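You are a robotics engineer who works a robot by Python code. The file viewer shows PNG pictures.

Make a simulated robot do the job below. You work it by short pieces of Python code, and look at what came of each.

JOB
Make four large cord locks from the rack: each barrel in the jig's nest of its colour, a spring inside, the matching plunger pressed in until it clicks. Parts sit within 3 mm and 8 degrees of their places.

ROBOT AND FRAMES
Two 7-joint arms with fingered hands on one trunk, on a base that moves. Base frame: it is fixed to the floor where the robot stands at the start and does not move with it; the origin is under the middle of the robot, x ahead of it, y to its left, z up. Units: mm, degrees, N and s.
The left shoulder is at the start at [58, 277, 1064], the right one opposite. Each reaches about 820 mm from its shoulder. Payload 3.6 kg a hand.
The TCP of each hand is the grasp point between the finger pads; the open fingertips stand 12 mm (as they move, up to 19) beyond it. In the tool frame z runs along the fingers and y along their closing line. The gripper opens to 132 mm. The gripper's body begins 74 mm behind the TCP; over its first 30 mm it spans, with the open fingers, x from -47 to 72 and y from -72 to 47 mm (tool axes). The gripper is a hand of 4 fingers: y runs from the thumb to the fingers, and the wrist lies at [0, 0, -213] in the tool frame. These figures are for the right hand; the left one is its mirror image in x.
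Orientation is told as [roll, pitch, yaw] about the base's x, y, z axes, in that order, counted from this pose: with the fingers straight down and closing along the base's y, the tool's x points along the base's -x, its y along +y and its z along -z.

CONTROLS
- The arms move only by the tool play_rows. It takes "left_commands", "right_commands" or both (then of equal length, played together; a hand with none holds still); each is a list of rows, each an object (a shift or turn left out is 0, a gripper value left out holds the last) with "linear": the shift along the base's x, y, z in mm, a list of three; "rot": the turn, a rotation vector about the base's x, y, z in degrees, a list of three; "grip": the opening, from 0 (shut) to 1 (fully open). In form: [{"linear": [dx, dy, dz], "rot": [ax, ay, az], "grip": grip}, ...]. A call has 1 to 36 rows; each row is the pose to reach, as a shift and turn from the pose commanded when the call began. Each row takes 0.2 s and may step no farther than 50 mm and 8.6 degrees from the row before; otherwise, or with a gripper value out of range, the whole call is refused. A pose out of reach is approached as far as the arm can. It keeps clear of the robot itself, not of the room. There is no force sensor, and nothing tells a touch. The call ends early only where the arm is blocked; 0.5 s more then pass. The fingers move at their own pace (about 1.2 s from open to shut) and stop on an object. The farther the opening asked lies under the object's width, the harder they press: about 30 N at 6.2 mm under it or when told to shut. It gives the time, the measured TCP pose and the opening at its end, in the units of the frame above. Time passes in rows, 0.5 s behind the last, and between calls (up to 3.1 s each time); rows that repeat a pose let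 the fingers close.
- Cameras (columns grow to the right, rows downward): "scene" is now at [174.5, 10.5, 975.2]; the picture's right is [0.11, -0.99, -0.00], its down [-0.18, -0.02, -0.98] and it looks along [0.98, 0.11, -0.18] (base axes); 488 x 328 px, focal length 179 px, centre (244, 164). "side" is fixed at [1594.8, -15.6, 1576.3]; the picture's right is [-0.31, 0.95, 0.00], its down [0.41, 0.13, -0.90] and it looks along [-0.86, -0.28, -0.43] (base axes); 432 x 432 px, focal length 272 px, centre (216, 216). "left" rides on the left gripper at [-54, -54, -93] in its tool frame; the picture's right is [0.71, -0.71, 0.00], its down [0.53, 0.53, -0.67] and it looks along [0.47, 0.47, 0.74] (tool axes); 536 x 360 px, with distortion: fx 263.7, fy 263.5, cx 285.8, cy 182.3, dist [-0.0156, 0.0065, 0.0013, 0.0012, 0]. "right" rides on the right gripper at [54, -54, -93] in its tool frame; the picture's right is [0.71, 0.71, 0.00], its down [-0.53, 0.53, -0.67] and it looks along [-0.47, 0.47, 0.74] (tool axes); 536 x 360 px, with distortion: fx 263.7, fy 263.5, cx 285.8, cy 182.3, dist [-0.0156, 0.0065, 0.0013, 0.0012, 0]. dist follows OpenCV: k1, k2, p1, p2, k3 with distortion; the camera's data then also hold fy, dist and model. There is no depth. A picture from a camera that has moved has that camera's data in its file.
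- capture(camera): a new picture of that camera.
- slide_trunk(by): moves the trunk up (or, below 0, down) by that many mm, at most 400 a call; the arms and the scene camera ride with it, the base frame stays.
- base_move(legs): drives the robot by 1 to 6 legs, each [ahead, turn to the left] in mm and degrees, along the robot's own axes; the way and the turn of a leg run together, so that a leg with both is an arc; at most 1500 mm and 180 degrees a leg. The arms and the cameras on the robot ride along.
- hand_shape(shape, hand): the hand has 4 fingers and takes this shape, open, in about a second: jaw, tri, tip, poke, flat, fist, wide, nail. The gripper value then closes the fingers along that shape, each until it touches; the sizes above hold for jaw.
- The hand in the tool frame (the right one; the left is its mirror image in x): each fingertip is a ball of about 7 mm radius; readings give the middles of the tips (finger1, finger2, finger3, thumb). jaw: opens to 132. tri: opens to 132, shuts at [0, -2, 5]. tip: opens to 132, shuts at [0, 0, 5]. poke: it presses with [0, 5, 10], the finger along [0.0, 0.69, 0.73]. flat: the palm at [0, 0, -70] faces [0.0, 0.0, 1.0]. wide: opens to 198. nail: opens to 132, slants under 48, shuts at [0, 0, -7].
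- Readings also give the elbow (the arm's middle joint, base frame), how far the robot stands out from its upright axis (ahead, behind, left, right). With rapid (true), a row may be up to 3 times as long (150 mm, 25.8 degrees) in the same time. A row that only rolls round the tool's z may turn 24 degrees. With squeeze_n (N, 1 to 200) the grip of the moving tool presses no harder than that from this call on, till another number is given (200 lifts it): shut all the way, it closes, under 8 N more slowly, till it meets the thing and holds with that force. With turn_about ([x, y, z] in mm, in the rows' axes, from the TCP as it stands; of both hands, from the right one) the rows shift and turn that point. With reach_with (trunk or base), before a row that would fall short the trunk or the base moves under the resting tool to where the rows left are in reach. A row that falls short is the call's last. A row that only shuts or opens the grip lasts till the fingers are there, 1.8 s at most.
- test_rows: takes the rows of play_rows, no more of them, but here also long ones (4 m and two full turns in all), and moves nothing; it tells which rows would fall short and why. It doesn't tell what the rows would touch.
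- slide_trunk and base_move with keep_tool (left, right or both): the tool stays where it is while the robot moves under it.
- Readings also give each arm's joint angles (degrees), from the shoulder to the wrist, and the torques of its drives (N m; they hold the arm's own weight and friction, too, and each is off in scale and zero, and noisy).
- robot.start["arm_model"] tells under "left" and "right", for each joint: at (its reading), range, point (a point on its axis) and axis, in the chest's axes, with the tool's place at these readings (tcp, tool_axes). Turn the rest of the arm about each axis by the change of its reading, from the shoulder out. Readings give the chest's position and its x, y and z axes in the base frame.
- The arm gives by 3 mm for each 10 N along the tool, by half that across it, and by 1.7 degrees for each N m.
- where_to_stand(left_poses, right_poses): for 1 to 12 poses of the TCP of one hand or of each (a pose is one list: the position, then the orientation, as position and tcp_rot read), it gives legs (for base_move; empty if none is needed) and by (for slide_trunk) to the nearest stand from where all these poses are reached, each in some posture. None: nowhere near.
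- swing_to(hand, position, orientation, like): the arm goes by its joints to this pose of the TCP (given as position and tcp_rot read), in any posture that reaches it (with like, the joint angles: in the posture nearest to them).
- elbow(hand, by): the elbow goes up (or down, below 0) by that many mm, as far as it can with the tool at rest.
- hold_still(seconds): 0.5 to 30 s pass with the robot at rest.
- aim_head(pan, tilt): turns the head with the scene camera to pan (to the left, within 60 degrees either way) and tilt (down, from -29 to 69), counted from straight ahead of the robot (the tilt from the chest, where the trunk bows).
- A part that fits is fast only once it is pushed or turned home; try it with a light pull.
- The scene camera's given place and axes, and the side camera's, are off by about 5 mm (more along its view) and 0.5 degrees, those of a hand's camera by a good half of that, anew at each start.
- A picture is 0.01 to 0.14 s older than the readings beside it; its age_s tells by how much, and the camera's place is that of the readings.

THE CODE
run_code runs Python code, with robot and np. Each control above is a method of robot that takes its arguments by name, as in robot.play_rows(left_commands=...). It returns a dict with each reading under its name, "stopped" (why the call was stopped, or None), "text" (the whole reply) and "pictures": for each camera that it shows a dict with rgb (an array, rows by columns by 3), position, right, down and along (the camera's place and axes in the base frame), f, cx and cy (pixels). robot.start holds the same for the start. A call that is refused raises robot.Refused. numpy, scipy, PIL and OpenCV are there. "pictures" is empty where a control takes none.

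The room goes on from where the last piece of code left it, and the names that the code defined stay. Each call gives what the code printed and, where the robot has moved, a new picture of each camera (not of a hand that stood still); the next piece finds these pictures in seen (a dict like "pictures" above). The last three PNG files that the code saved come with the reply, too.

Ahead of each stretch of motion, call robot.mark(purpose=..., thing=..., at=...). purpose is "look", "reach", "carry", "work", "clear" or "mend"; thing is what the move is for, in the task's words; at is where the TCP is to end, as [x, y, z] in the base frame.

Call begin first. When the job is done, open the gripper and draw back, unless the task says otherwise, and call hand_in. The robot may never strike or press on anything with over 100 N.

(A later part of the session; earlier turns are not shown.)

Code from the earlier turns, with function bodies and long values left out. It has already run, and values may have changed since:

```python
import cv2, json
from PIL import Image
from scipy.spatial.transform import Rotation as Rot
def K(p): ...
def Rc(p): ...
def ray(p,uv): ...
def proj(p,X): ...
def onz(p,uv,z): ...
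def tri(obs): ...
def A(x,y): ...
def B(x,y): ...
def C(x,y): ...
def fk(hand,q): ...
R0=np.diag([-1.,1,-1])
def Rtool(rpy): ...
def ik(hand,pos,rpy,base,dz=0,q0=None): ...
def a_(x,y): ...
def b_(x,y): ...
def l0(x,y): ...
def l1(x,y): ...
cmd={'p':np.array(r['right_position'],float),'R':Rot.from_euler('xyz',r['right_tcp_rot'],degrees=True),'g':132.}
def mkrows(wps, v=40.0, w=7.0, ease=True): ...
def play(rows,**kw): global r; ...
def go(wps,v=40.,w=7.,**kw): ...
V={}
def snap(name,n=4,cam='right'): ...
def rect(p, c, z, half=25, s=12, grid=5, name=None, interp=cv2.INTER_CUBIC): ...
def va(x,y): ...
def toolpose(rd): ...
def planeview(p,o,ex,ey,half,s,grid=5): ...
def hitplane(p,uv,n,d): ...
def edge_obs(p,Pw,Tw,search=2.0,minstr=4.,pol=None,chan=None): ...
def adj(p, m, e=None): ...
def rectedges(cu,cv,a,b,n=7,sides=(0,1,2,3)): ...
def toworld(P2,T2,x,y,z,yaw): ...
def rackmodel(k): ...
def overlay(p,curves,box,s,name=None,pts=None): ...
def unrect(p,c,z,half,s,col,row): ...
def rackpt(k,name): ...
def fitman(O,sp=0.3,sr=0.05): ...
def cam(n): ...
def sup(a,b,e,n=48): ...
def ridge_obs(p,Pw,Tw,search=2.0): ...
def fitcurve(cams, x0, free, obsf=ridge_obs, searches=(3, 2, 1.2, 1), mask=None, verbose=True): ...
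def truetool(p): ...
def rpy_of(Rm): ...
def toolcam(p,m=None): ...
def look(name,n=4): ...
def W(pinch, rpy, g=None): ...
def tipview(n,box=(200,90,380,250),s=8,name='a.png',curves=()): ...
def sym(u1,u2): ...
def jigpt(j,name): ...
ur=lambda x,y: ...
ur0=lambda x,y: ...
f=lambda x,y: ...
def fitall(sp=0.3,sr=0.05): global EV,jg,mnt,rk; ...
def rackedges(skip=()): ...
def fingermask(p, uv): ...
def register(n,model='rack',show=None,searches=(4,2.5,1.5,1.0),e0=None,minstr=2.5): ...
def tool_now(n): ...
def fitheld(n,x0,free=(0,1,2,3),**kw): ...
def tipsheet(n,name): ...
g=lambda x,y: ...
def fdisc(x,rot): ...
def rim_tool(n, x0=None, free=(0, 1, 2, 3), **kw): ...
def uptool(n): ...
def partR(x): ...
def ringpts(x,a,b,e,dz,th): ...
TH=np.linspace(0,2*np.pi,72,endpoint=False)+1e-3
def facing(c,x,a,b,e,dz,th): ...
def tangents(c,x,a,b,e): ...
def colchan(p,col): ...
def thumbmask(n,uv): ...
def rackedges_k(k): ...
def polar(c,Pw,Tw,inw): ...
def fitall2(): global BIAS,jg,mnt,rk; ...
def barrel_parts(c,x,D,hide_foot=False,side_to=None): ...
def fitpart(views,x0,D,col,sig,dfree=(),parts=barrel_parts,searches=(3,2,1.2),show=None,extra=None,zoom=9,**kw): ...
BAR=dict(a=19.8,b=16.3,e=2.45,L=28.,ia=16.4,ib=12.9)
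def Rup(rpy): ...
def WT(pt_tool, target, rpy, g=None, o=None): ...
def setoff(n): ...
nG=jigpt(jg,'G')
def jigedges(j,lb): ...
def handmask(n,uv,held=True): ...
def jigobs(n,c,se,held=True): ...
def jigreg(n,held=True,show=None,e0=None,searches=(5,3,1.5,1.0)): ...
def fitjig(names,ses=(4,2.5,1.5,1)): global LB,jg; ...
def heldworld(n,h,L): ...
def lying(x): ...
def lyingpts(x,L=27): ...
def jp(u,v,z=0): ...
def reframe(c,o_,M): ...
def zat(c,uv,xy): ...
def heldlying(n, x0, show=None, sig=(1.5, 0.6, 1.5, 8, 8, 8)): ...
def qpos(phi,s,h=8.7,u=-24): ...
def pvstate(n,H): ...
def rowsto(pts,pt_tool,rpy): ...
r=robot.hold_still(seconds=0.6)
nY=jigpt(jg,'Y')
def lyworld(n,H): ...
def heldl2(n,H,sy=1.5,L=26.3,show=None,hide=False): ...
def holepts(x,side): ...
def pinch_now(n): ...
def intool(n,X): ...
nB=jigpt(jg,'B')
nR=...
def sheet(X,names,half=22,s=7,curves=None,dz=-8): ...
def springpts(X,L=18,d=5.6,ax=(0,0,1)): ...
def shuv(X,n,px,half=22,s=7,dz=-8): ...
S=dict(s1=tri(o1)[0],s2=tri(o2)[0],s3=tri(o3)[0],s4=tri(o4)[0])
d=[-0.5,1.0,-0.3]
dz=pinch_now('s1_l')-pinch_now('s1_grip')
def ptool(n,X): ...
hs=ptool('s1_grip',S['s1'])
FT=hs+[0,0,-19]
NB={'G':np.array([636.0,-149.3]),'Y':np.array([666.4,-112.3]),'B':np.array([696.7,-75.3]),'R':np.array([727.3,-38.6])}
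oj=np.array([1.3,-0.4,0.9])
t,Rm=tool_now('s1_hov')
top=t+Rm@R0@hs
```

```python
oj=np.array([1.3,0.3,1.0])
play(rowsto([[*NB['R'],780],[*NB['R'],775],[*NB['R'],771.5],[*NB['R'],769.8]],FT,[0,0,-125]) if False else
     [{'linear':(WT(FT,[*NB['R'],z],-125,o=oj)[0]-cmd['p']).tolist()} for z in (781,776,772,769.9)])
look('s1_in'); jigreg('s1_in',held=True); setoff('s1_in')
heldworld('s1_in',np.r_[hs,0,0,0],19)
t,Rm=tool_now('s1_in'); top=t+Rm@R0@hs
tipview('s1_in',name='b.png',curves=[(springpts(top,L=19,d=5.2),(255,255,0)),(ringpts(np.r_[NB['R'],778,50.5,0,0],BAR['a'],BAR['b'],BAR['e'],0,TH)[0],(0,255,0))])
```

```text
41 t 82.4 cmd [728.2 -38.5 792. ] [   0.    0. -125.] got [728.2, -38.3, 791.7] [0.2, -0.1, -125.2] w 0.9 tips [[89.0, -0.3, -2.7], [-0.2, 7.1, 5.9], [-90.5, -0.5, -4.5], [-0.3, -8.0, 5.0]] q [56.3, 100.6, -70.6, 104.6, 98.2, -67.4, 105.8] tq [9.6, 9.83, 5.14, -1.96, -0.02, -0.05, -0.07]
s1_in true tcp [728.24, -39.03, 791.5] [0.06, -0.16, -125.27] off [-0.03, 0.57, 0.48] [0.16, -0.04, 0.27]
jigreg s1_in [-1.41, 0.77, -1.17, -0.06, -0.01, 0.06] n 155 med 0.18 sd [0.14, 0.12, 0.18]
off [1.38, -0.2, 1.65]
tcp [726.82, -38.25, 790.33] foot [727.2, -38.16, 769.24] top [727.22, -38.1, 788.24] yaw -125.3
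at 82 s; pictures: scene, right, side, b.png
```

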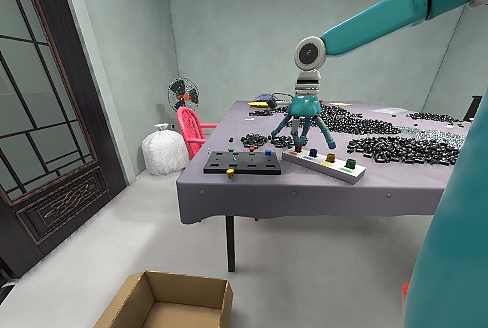

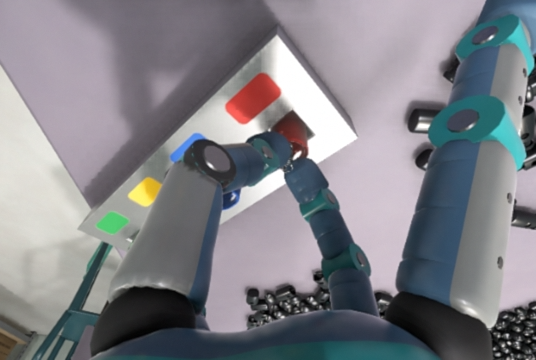

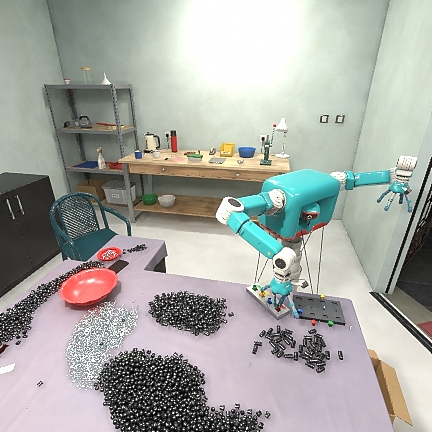

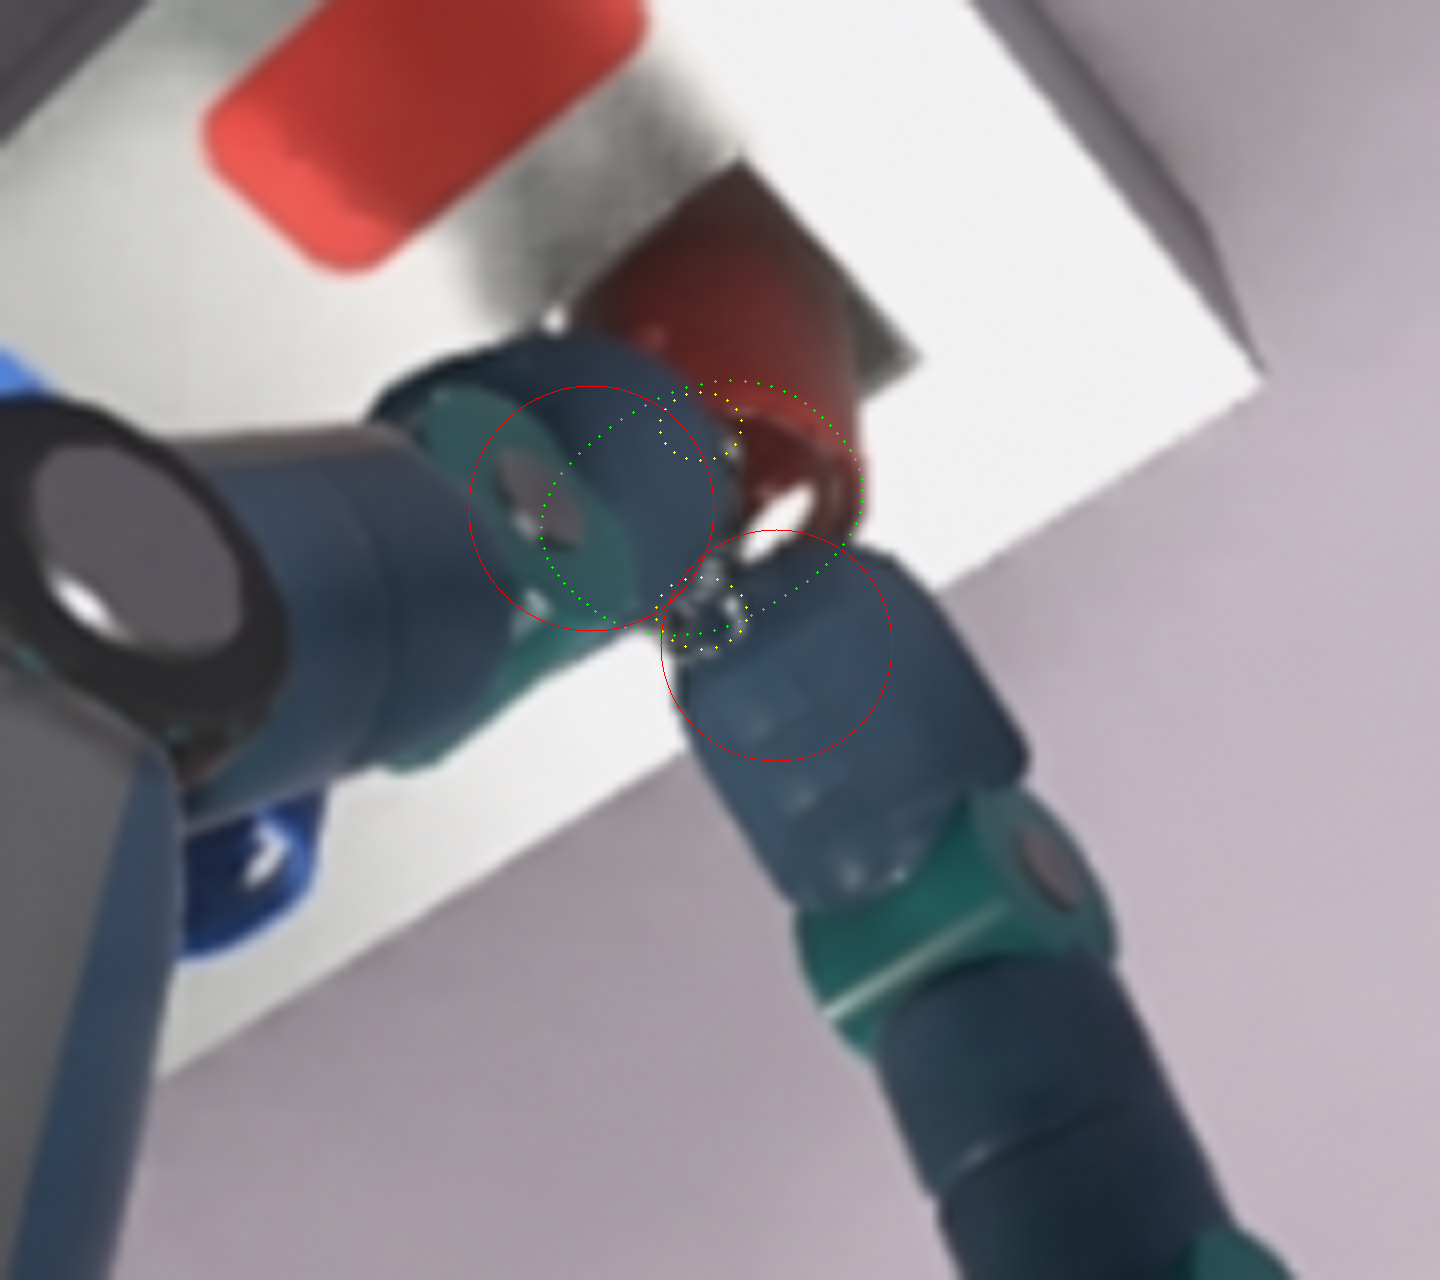

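```python
robot.mark(purpose='clear',thing='spring',at=[727,-39,791])
play([{'grip':14/132}])
look('s1_rel'); jigreg('s1_rel',held=True)
tipview('s1_rel',name='b.png',curves=[(springpts(np.r_[NB['R'],771.5],L=19,d=5.2),(255,255,0))])
```

```text
42 t 83.6 cmd [728.2 -38.5 792. ] [   0.    0. -125.] got [728.4, -38.4, 791.7] [0.2, -0.1, -125.2] w 14.1 tips [[95.1, 0.5, -8.6], [0.3, 13.9, 5.3], [-96.2, 0.1, -9.5], [0.1, -14.4, 5.1]] q [56.3, 100.6, -70.6, 104.6, 98.2, -67.4, 105.8] tq [9.63, 8.9, 5.22, -1.56, -0.09, -0.02, 0.01]
s1_rel true tcp [728.44, -39.24, 791.51] [0.07, -0.15, -125.29] off [-0.23, 0.78, 0.47] [0.16, -0.03, 0.29]
jigreg s1_rel [-1.45, 0.85, -1.13, -0.05, -0.02, 0.05] n 135 med 0.22 sd [0.14, 0.12, 0.19]
at 84 s; pictures: scene, right, side, b.png
```

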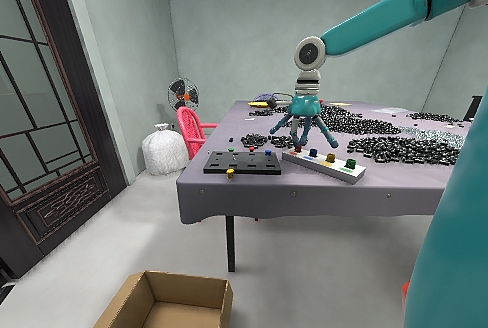

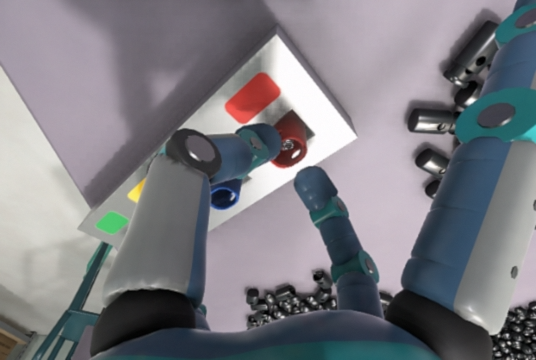

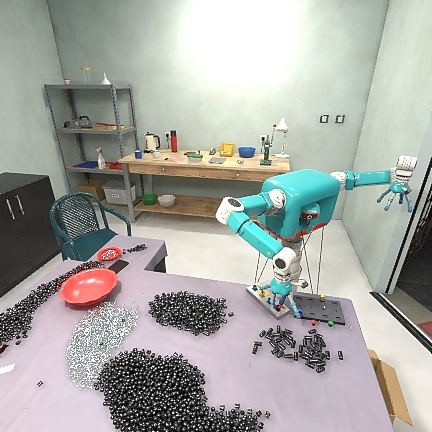

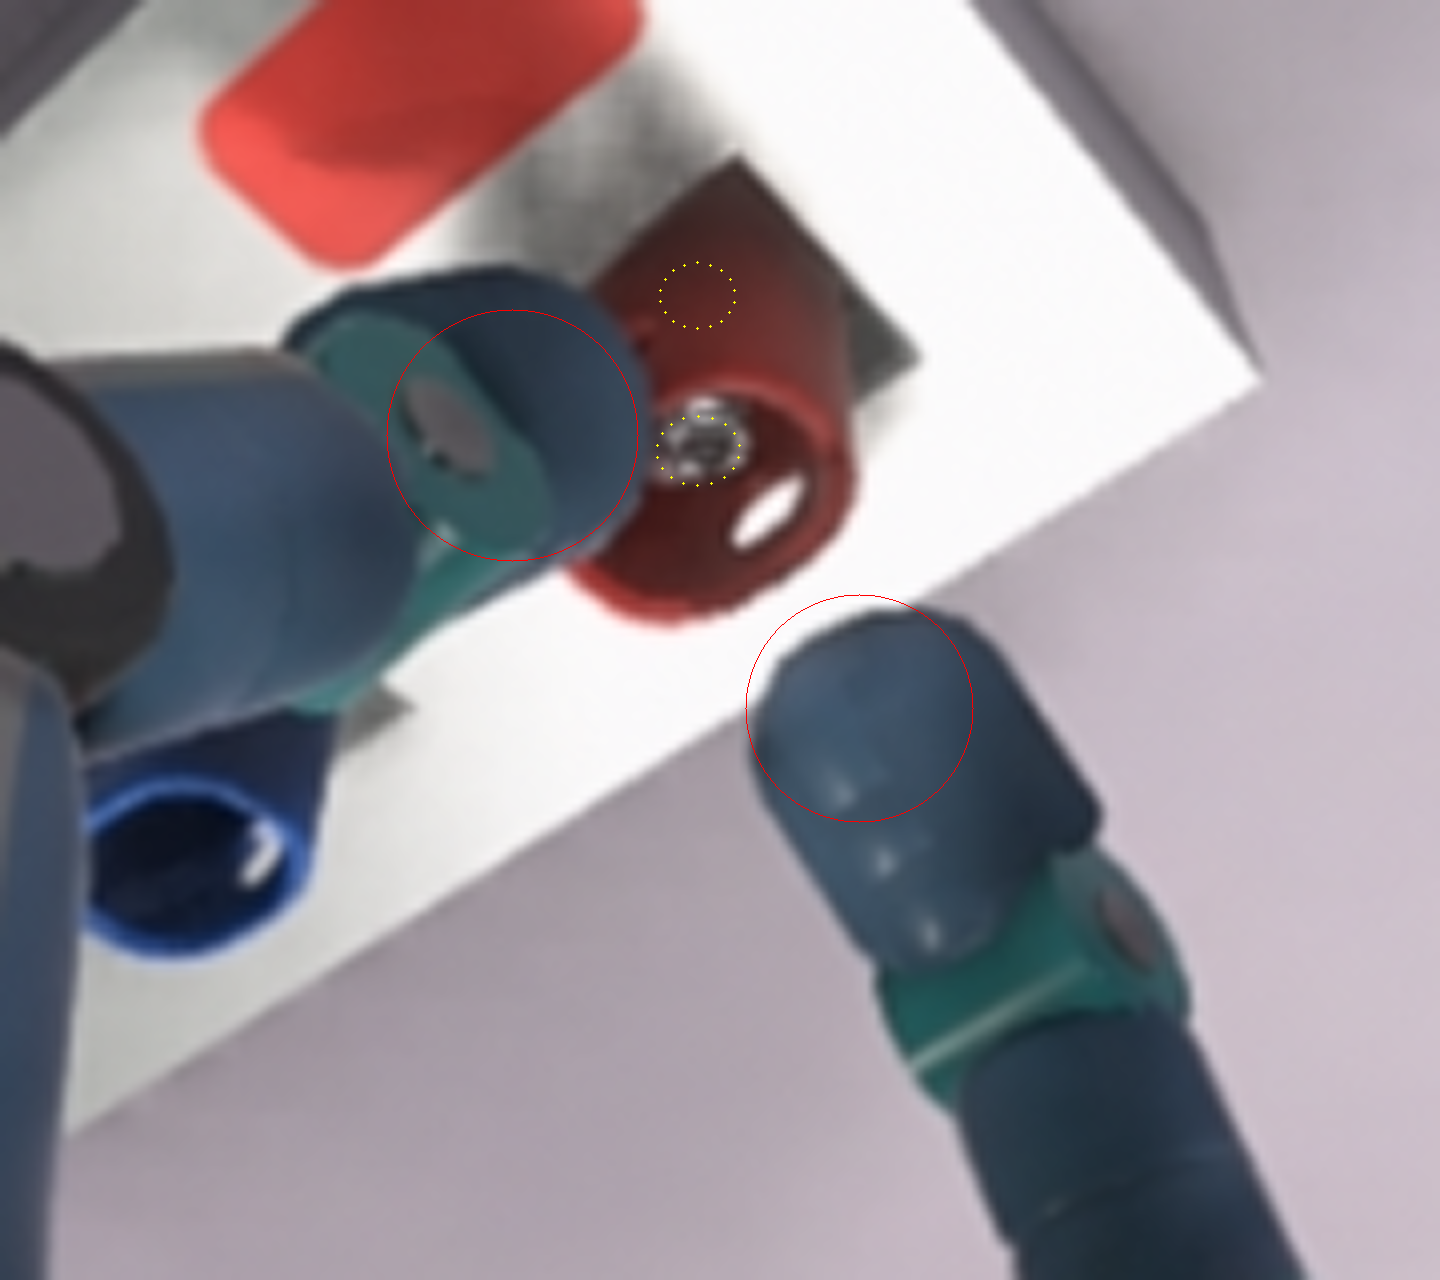

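```python
def tst(p,rpy):
    rows=[{'linear':(np.array(p)-cmd['p']).tolist(),'rot':np.degrees((Rot.from_euler('xyz',rpy,degrees=True)*cmd['R'].inv()).as_rotvec()).tolist()}]
    t=robot.test_rows(right_commands=rows); return t['text'][:300]
q0=np.array(r['right_joint angles'])
for nm,p,y in [('s2',[657,140,768],-125),('s3',[722,123,764],-174),('s3',[722,123,764],6),('s4',[719,232,760],-125),('s4',[719,232,760],-84),('pr',[744,100,760],-165),('pg',[729,163,760],-130),('py',[582,135,760],-35)]:
    print(nm,y,tst(p,[0,0,y]))
    print('   ik',np.round(ik('right',p,[0,0,y],(73.4,-27.5,53.4),q0=q0)[0]).tolist())
```

```text
s2 -125 every row is in reach
right fingertips at the last pose, as now bent (base frame): [[712.0, 217.0, 777.0], [669.0, 132.0, 763.0], [602.0, 61.0, 777.0], [646.0, 148.0, 763.0]]
   ik [73.0, 72.0, -79.0, 97.0, 90.0, -73.0, 128.0]
s3 -174 every row is in reach
right fingertips at the last pose, as now bent (base frame): [[817.0, 133.0, 773.0], [724.0, 109.0, 759.0], [627.0, 112.0, 773.0], [721.0, 137.0, 759.0]]
   ik [74.0, 73.0, -84.0, 84.0, 96.0, -71.0, 163.0]
s3 6 every row is in reach
right fingertips at the last pose, as now bent (base frame): [[628.0, 113.0, 773.0], [721.0, 137.0, 759.0], [818.0, 133.0, 773.0], [724.0, 109.0, 759.0]]
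   ik [70.0, 73.0, -76.0, 84.0, 92.0, -74.0, -16.0]
s4 -125 every row is in reach
right fingertips at the last pose, as now bent (base frame): [[774.0, 309.0, 769.0], [731.0, 224.0, 755.0], [664.0, 153.0, 769.0], [708.0, 240.0, 755.0]]
   ik [76.0, 52.0, -75.0, 59.0, 90.0, -79.0, 111.0]
s4 -84 every row is in reach
right fingertips at the last pose, as now bent (base frame): [[709.0, 326.0, 769.0], [733.0, 233.0, 755.0], [729.0, 136.0, 769.0], [705.0, 230.0, 755.0]]
   ik [75.0, 52.0, -75.0, 59.0, 90.0, -79.0, 70.0]
pr -165 every row is in reach
right fingertips at the last pose, as now bent (base frame): [[836.0, 124.0, 769.0], [748.0, 86.0, 755.0], [651.0, 75.0, 769.0], [740.0, 113.0, 755.0]]
   ik [70.0, 75.0, -80.0, 82.0, 95.0, -71.0, 150.0]
pg -130 every row is in reach
right fingertips at the last pose, as now bent (base frame): [[790.0, 235.0, 769.0], [740.0, 154.0, 755.0], [667.0, 89.0, 769.0], [718.0, 172.0, 755.0]]
   ik [73.0, 65.0, -78.0, 74.0, 93.0, -75.0, 117.0]
py -35 every row is in reach
right fingertips at the last pose, as now bent (base frame): [[504.0, 189.0, 769.0], [590.0, 146.0, 755.0], [661.0, 80.0, 769.0], [574.0, 123.0, 755.0]]
   ik [74.0, 72.0, -82.0, 111.0, 86.0, -72.0, 54.0]
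at 84 s; pictures: scene, side
```

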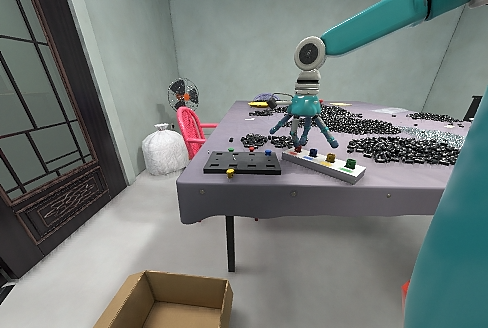

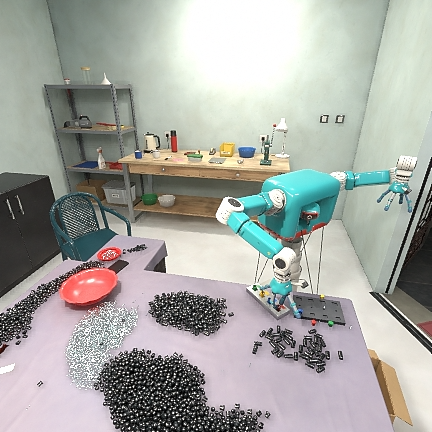

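```python
def chain(segs):
    # segs: list of (wps,v,w); rows of all, relative to the present command
    c0=dict(cmd); rows=[]
    for wps,v,w in segs:
        rr=mkrows(wps,v,w); base_p=cmd['p']-c0['p']; base_R=cmd['R']*c0['R'].inv()
        for row in rr:
            q=dict(row); q['linear']=(np.array(row['linear'])+base_p).tolist(); q['rot']=np.degrees((Rot.from_rotvec(np.radians(row['rot']))*base_R).as_rotvec()).tolist(); rows.append(q)
        cmd['p']=cmd['p']+np.array(rr[-1]['linear']); cmd['R']=Rot.from_rotvec(np.radians(rr[-1]['rot']))*cmd['R']
        if 'grip' in rr[-1]: cmd['g']=rr[-1]['grip']*132
    cmd.update(c0); return rows
PS=np.array([0,0.1,-5.3])   # pinch point with a small opening
robot.mark(purpose='reach',thing='spring',at=[657,140,768])
o=np.array([0.6,0.6,0.2])
rows=chain([([(cmd['p']+[-2,5,8],-125,None),WT(PS,[700,30,797],-125,o=o),WT(PS,[662,128,784],-125,o=o),WT(PS,[*S['s2'][:2],777],-125,o=o)],32,6),
            ([WT(PS,[*S['s2'][:2],762.8],-125,o=o)],7,6)])
print(len(rows)); play(rows)
def pin(n,P_=None):
    t,Rm=tool_now(n); return t+Rm@R0@(PS if P_ is None else P_)
look('s2_at'); register('s2_at'); print(pin('s2_at'),S['s2']); setoff('s2_at')
tipview('s2_at',name='b.png',curves=[(springpts(S['s2'],L=13,d=5.2),(255,255,0))])
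```

```text
14
43 t 86.8 cmd [657.9 140.6 768.3] [   0.    0. -125.] got [658.0, 141.1, 767.7] [0.2, -0.1, -125.2] w 14.1 tips [[94.8, -0.8, -8.4], [0.3, 13.9, 5.3], [-96.2, 0.1, -9.5], [0.1, -14.4, 5.1]] q [68.5, 71.6, -71.9, 97.2, 88.0, -77.3, 128.9] tq [15.98, 6.6, 5.39, -0.54, -0.12, 0.06, -0.04]
s2_at true tcp [657.76, 140.95, 767.22] [0.05, -0.18, -125.23] off [0.16, -0.32, 1.08] [0.18, -0.06, 0.23]
reg s2_at [-0.4, -0.88, 0.46, 0.31, 0.06, -0.05] n 153 med 0.24 sd [0.13, 0.07, 0.09]
[657.4 140.  762.4] [657.4 140.  766. ]
off [0.56, 0.56, 0.62]
at 87 s; pictures: scene, right, side, b.png
```

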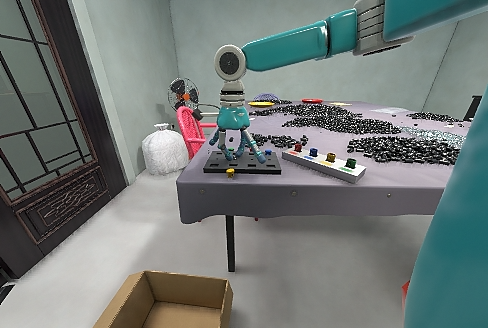

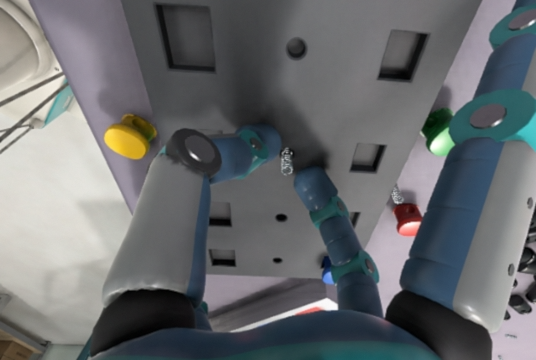

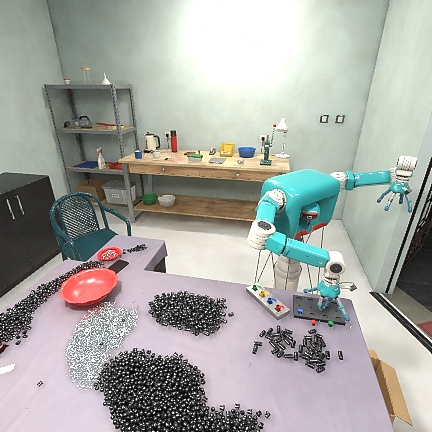

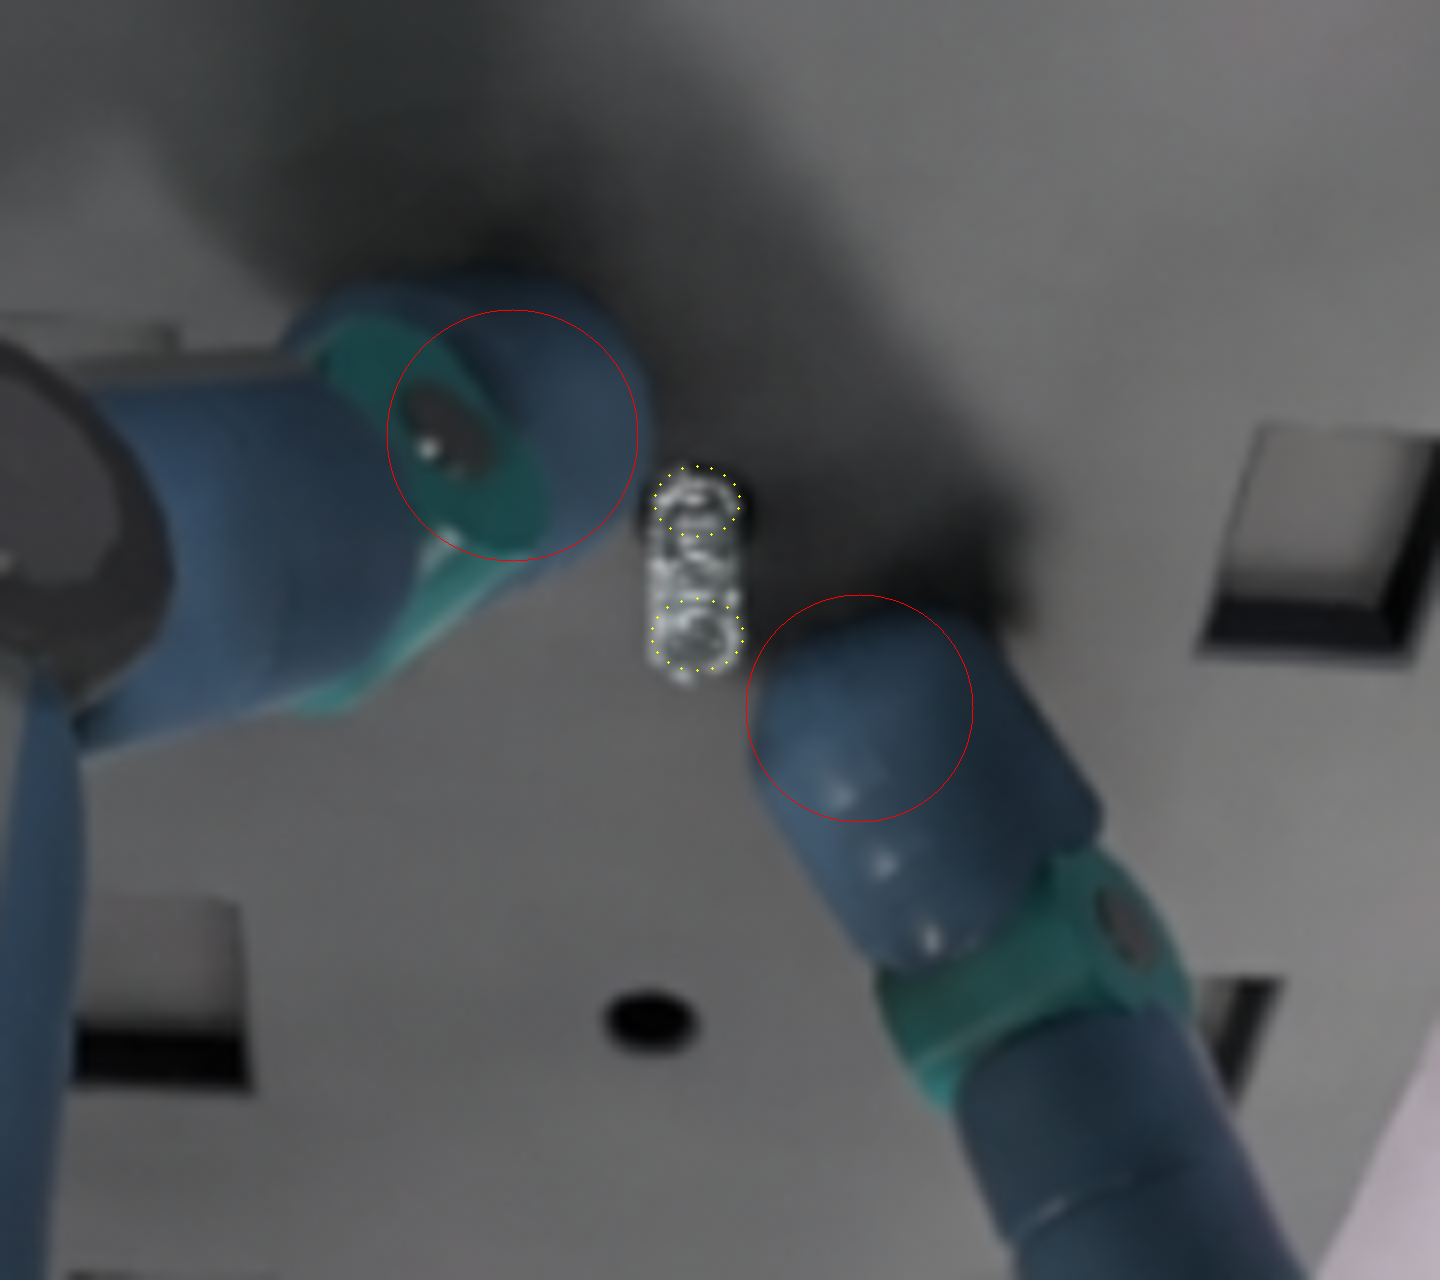

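```python
tc=toolcam(V['s1_l'])
def onplane(tc,uv,ax,val):
    o,v=ray(tc,uv); s=(val-o[ax])/v[ax]; return np.round(o+s*v,1)
for px in [(680,680),(770,635),(860,590),(760,565),(850,542),(900,565)]:
    uv=np.array(px)/8+[200,90]; print(px,onplane(tc,uv,1,2.7),onplane(tc,uv,1,4),onplane(tc,uv,1,6))
def enh(n,box,s,g=0.6):
    im=V[n]['rgb'][box[1]:box[3],box[0]:box[2]].astype(float); im=(im/im.max())**g*255
    return cv2.resize(im.astype(np.uint8),None,fx=s,fy=s,interpolation=cv2.INTER_CUBIC)
Image.fromarray(np.hstack([enh('s1_hov',(270,140,345,215),10),enh('s1_rel',(275,150,350,225),10)])).save('a.png')
snap('left0',4,'left'); Image.fromarray(cv2.resize(V['left0']['rgb'],None,fx=3,fy=3,interpolation=cv2.INTER_CUBIC)).save('b.png')
```

```text
(680, 680) [-3.9  2.7  2.1] [-5.2  4.   4.3] [-7.2  6.   7.6]
(770, 635) [3.2 2.7 0.1] [2.  4.  2.2] [0.3 6.  5.5]
(860, 590) [ 9.7  2.7 -1.8] [8.8 4.  0.3] [7.2 6.  3.5]
(760, 565) [2.6 2.7 7.1] [1.5 4.  9.4] [-0.3  6.  12.9]
(850, 542) [9.4 2.7 2.9] [8.4 4.  5.1] [6.9 6.  8.5]
(900, 565) [12.5  2.7 -2.1] [11.6  4.  -0.1] [10.2  6.   3.1]
at 87 s; pictures: a.png, b.png
```

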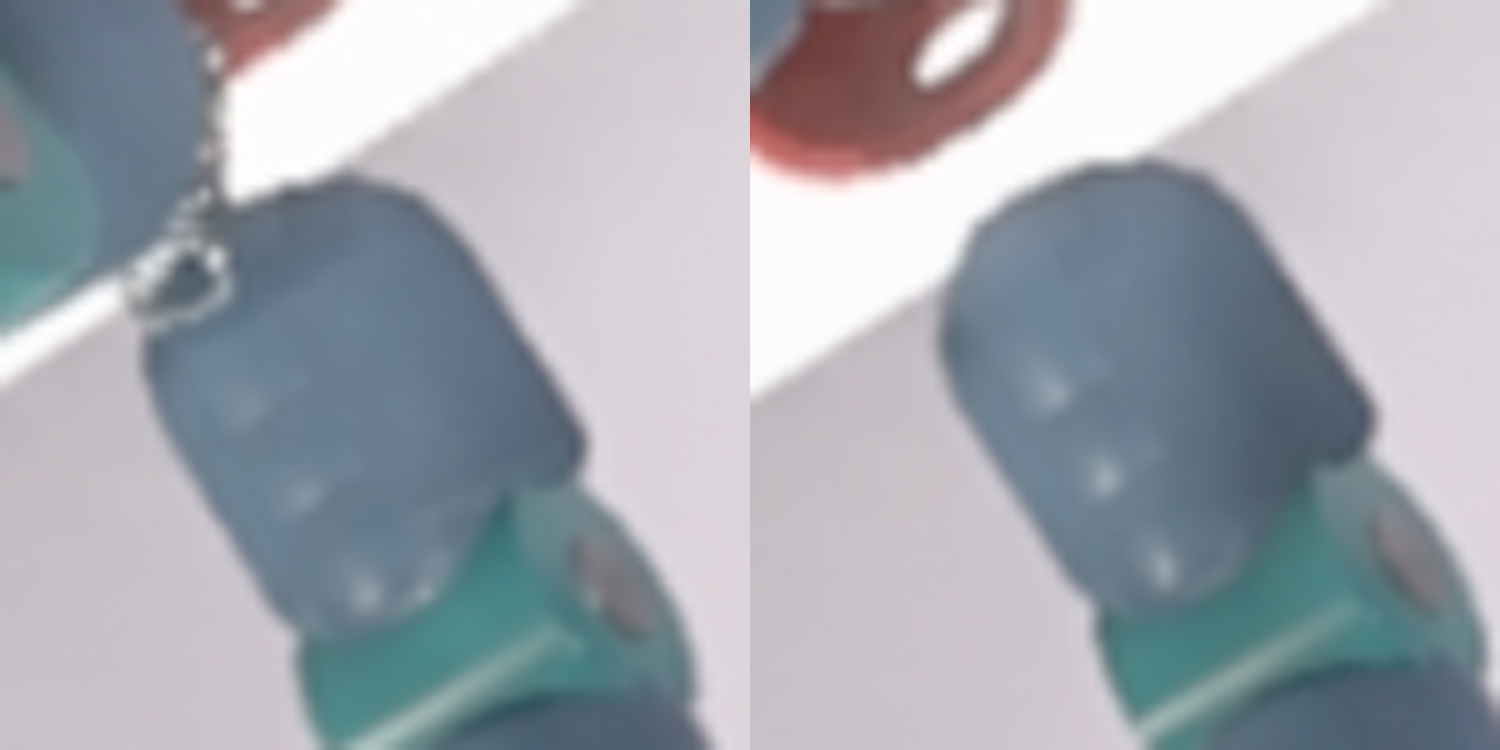

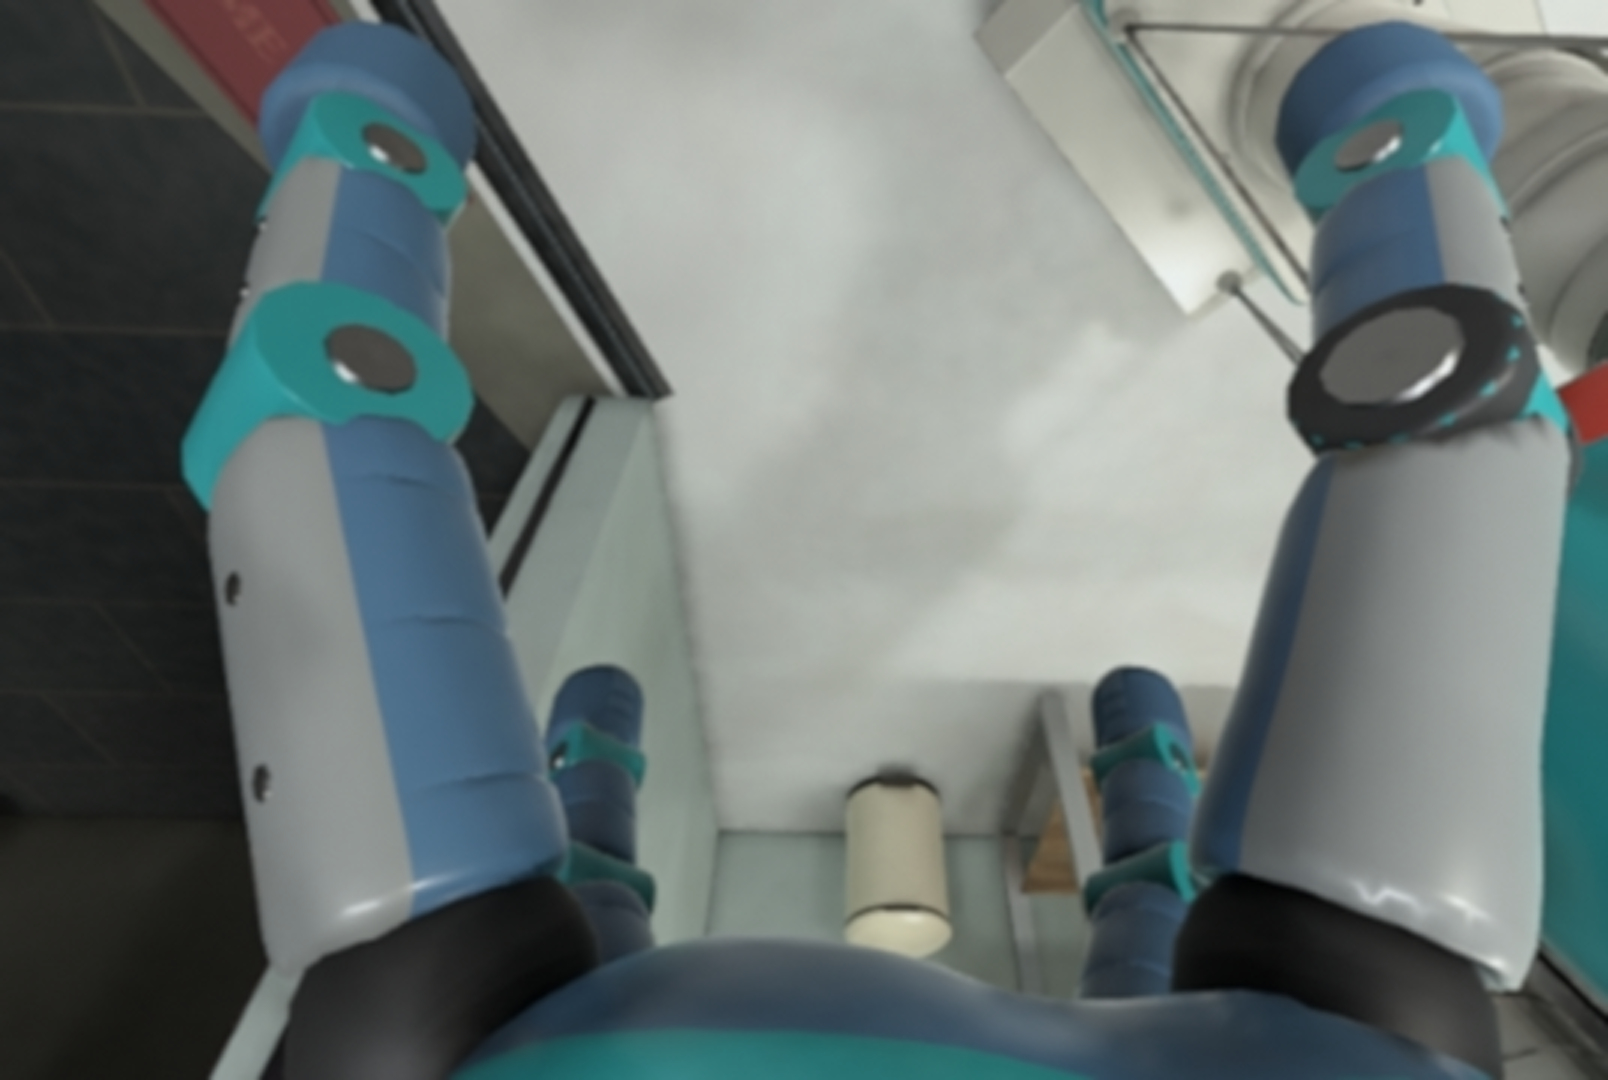

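```python
d=[0,0,3.2]
play([{'linear':d},{'linear':d,'grip':0.0}],squeeze_n=2)
look('s2_grip'); register('s2_grip'); print(pin('s2_grip'),S['s2']); setoff('s2_grip')
hs=ptool('s2_grip',S['s2']); print(hs)
robot.mark(purpose='carry',thing='spring',at=[697,-75,790])
play([{'linear':[0,0,2]},{'linear':[0,0,4]}])
look('s2_l'); register('s2_l'); print(pin('s2_l'))
def spv(n,hs,box=(265,130,315,190),s=14):
    return overlay(uptool(n),[(springpts(hs,L=19,d=5.2),(255,255,0))],box,s)
Image.fromarray(np.hstack([spv('s2_grip',hs),spv('s2_l',hs)])).save('a.png')
```

```text
44 t 88.1 cmd [657.9 140.6 771.5] [   0.    0. -125.] got [658.7, 139.9, 771.7] [0.2, -0.1, -125.2] w 0.0 tips [[93.1, -0.6, -6.4], [0.2, 8.9, 6.3], [-93.6, -0.1, -8.6], [-0.4, -6.9, 5.7]] q [68.7, 71.8, -71.7, 97.3, 88.2, -77.7, 128.8] tq [16.0, 6.27, 5.64, -0.43, -0.1, 0.0, -0.02]
s2_grip true tcp [658.29, 140.05, 771.03] [0.0, -0.13, -125.27] off [-0.36, 0.58, 0.47] [0.11, -0.08, 0.27]
reg s2_grip [-0.67, 0.24, -0.33, 0.15, 0.13, -0.02] n 150 med 0.26 sd [0.14, 0.08, 0.09]
[657.7 140.2 765.4] [657.4 140.  766. ]
off [0.3, 0.34, 0.8]
[ 0.4  0.  -4.7]
45 t 88.9 cmd [657.9 140.6 775.5] [   0.    0. -125.] got [657.8, 141.6, 776.0] [0.2, -0.1, -125.2] w 0.0 tips [[93.6, 0.3, -6.8], [0.2, 8.9, 6.3], [-92.5, 0.0, -6.9], [-0.4, -6.9, 5.7]] q [69.1, 71.8, -71.5, 97.4, 88.4, -78.1, 128.9] tq [17.06, 6.34, 5.55, -0.77, -0.06, -0.12, -0.06]
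s2_l true tcp [657.76, 140.45, 773.84] [-0.0, -0.15, -125.2] off [0.16, 0.18, 1.66] [0.12, -0.09, 0.2]
reg s2_l [-0.52, 0.76, 0.58, 0.2, 0.06, -0.09] n 160 med 0.22 sd [0.14, 0.08, 0.09]
[657.3 141.1 769.1]
at 89 s; pictures: scene, right, side, a.png
```

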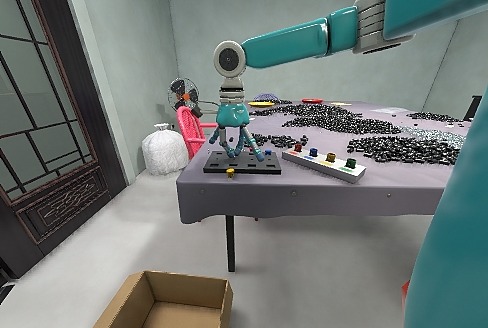

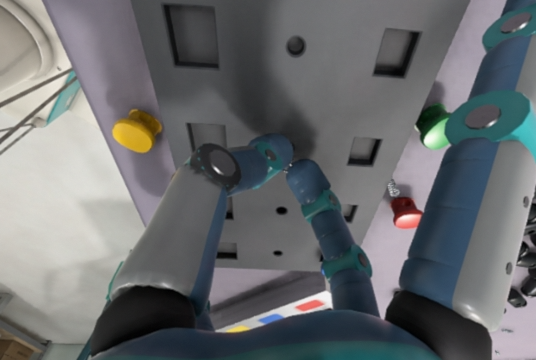

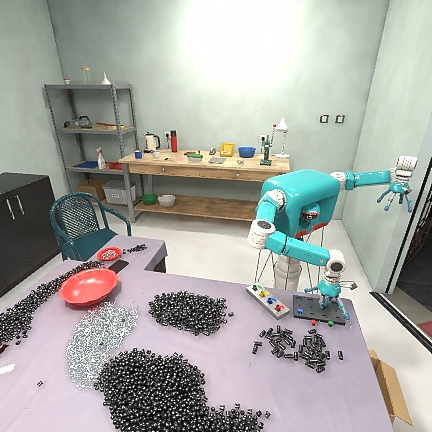

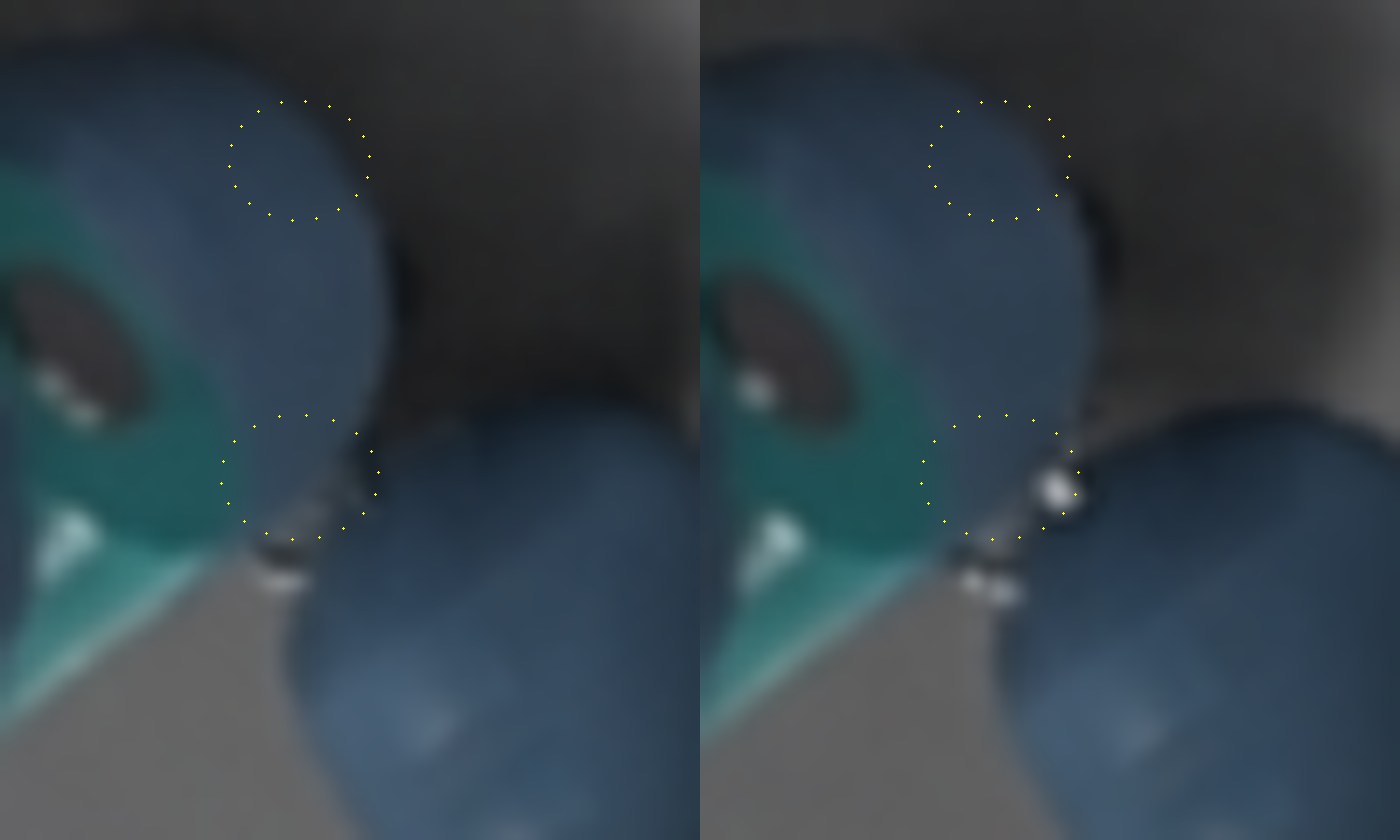

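```python
hs=np.array([0.3,0.8,-4.4]); FT=hs+[0,0,-19]
oj=np.array([1.2,0.0,1.3])
rows=chain([([(cmd['p']+[0,0,10],-125,None),WT(FT,[661,115,778],-125,o=oj),WT(FT,[691,-50,789],-125,o=oj),WT(FT,[*NB['B'],786],-125,o=oj)],24,6),
            ([WT(FT,[*NB['B'],782],-125,o=oj)],7,6)])
print(len(rows)); play(rows)
look('s2_hov'); jigreg('s2_hov',held=True); setoff('s2_hov')
heldworld('s2_hov',np.r_[hs,0,0,0],19)
t,Rm=tool_now('s2_hov'); top=t+Rm@R0@hs
tipview('s2_hov',name='b.png',curves=[(springpts(top,L=19,d=5.2),(255,255,0)),(ringpts(np.r_[NB['B'],777.5,50.5,0,0],BAR['ia'],BAR['ib'],BAR['e'],0,TH)[0],(0,255,0))])
```

```text
15
46 t 92.1 cmd [697.4 -74.6 806.7] [   0.    0. -125.] got [697.1, -75.1, 807.5] [0.2, -0.1, -125.2] w 0.0 tips [[93.6, 0.3, -6.8], [0.2, 8.9, 6.3], [-92.5, 0.0, -6.9], [-0.4, -6.9, 5.7]] q [54.2, 110.2, -70.9, 114.4, 100.1, -64.0, 106.1] tq [7.04, 8.59, 4.74, -2.1, -0.08, 0.07, -0.08]
s2_hov true tcp [696.68, -75.51, 807.21] [0.06, -0.15, -125.17] off [0.74, 0.91, -0.51] [0.16, -0.04, 0.17]
jigreg s2_hov [0.59, 0.38, -1.34, -0.04, -0.02, 0.03] n 139 med 0.2 sd [0.16, 0.15, 0.12]
off [0.15, 0.54, 0.83]
tcp [697.27, -75.13, 805.87] foot [697.73, -75.91, 782.47] top [697.75, -75.85, 801.47] yaw -125.2
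at 92 s; pictures: scene, right, side, b.png
```

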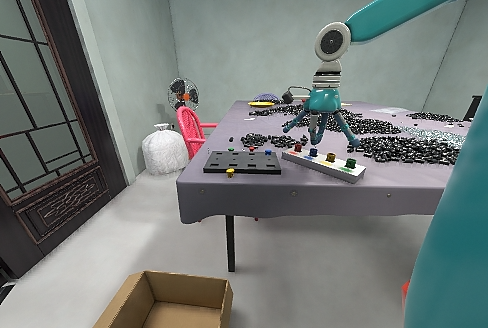

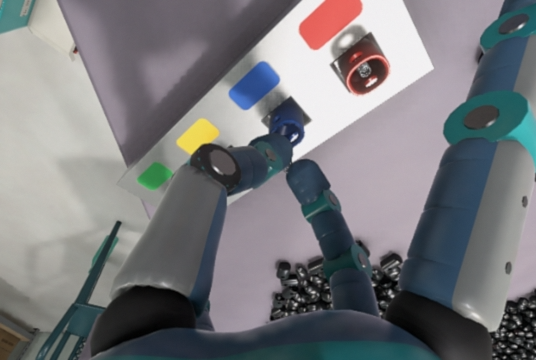

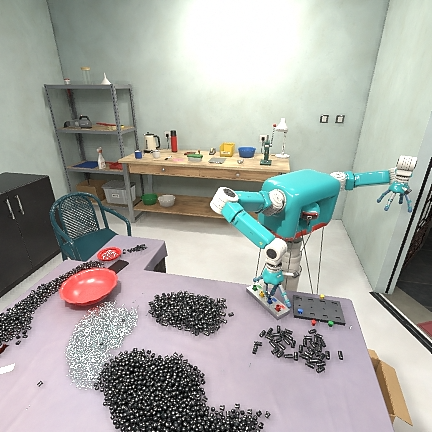

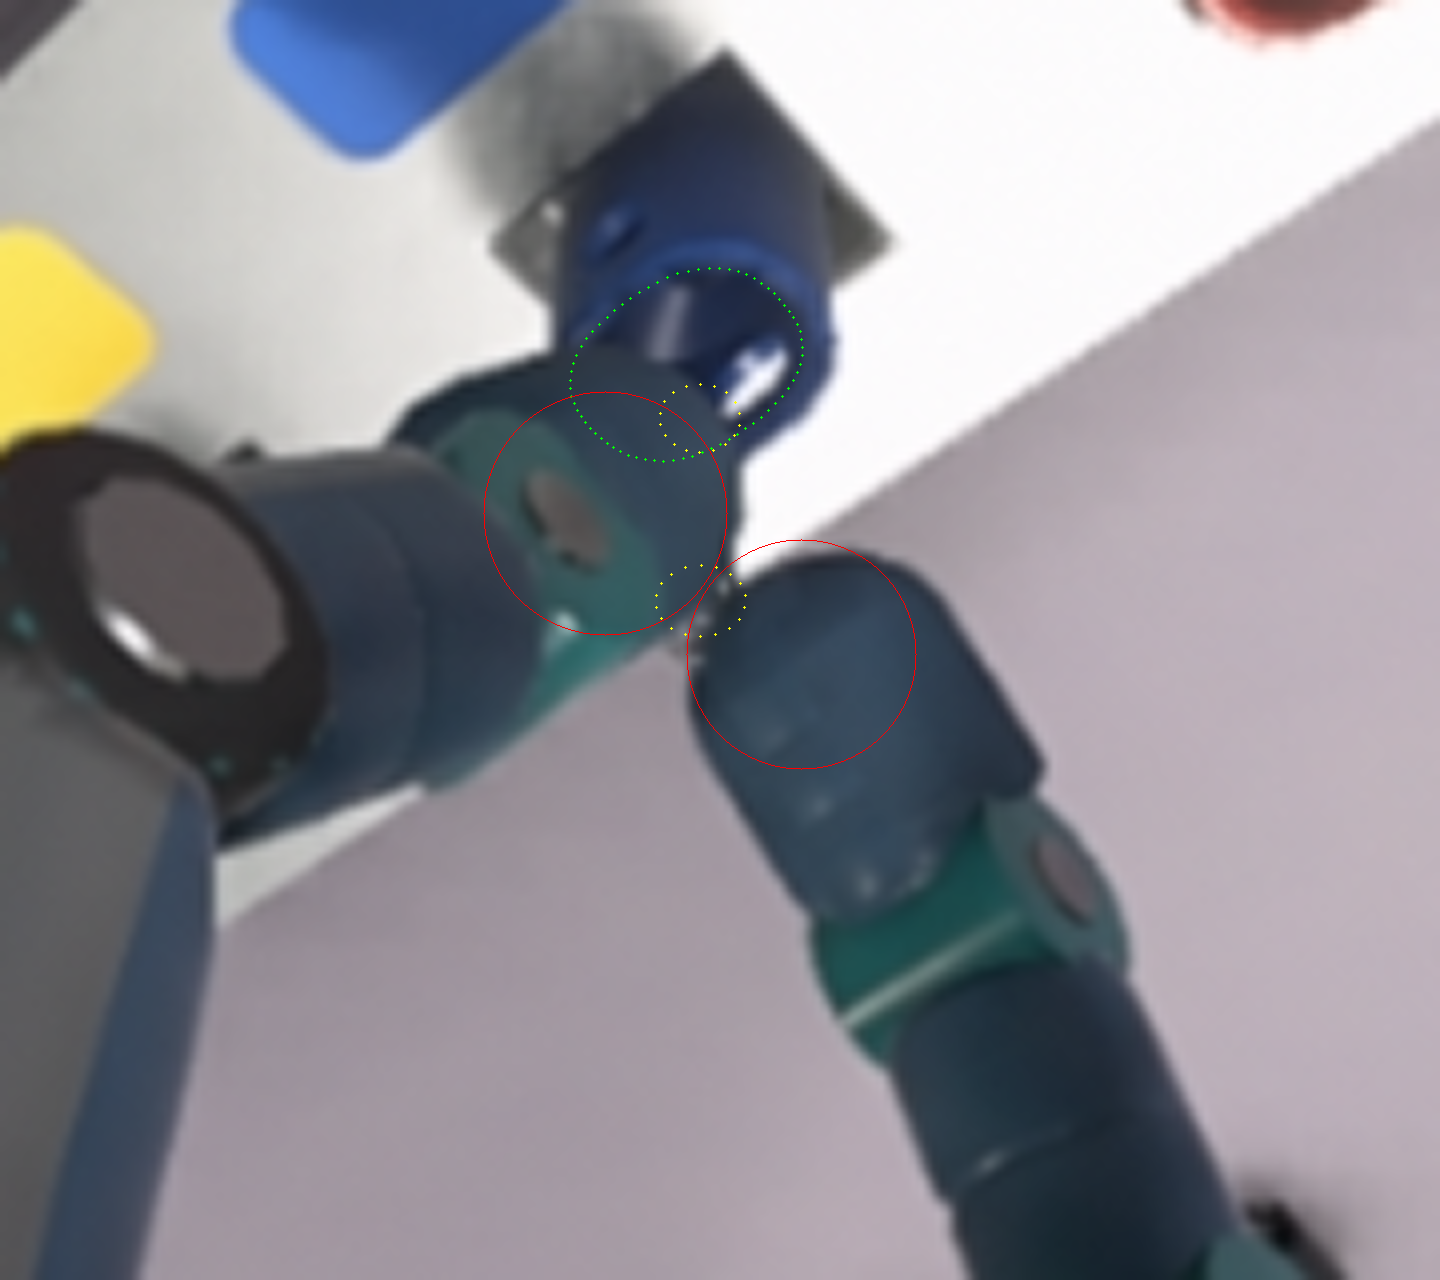

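```python
snap('sc_s2',8,'scene'); 
u=proj(V['sc_s2'],top)[0]; print(u)
b=(int(u[0])-20,int(u[1])-18,int(u[0])+20,int(u[1])+22)
im=overlay(V['sc_s2'],[],b,20)
Image.fromarray(np.hstack([im[:800,:800],spv('s2_hov',hs)[:800]])).save('a.png')
```

```text
[316.1 141.5]
at 92 s; pictures: a.png
```

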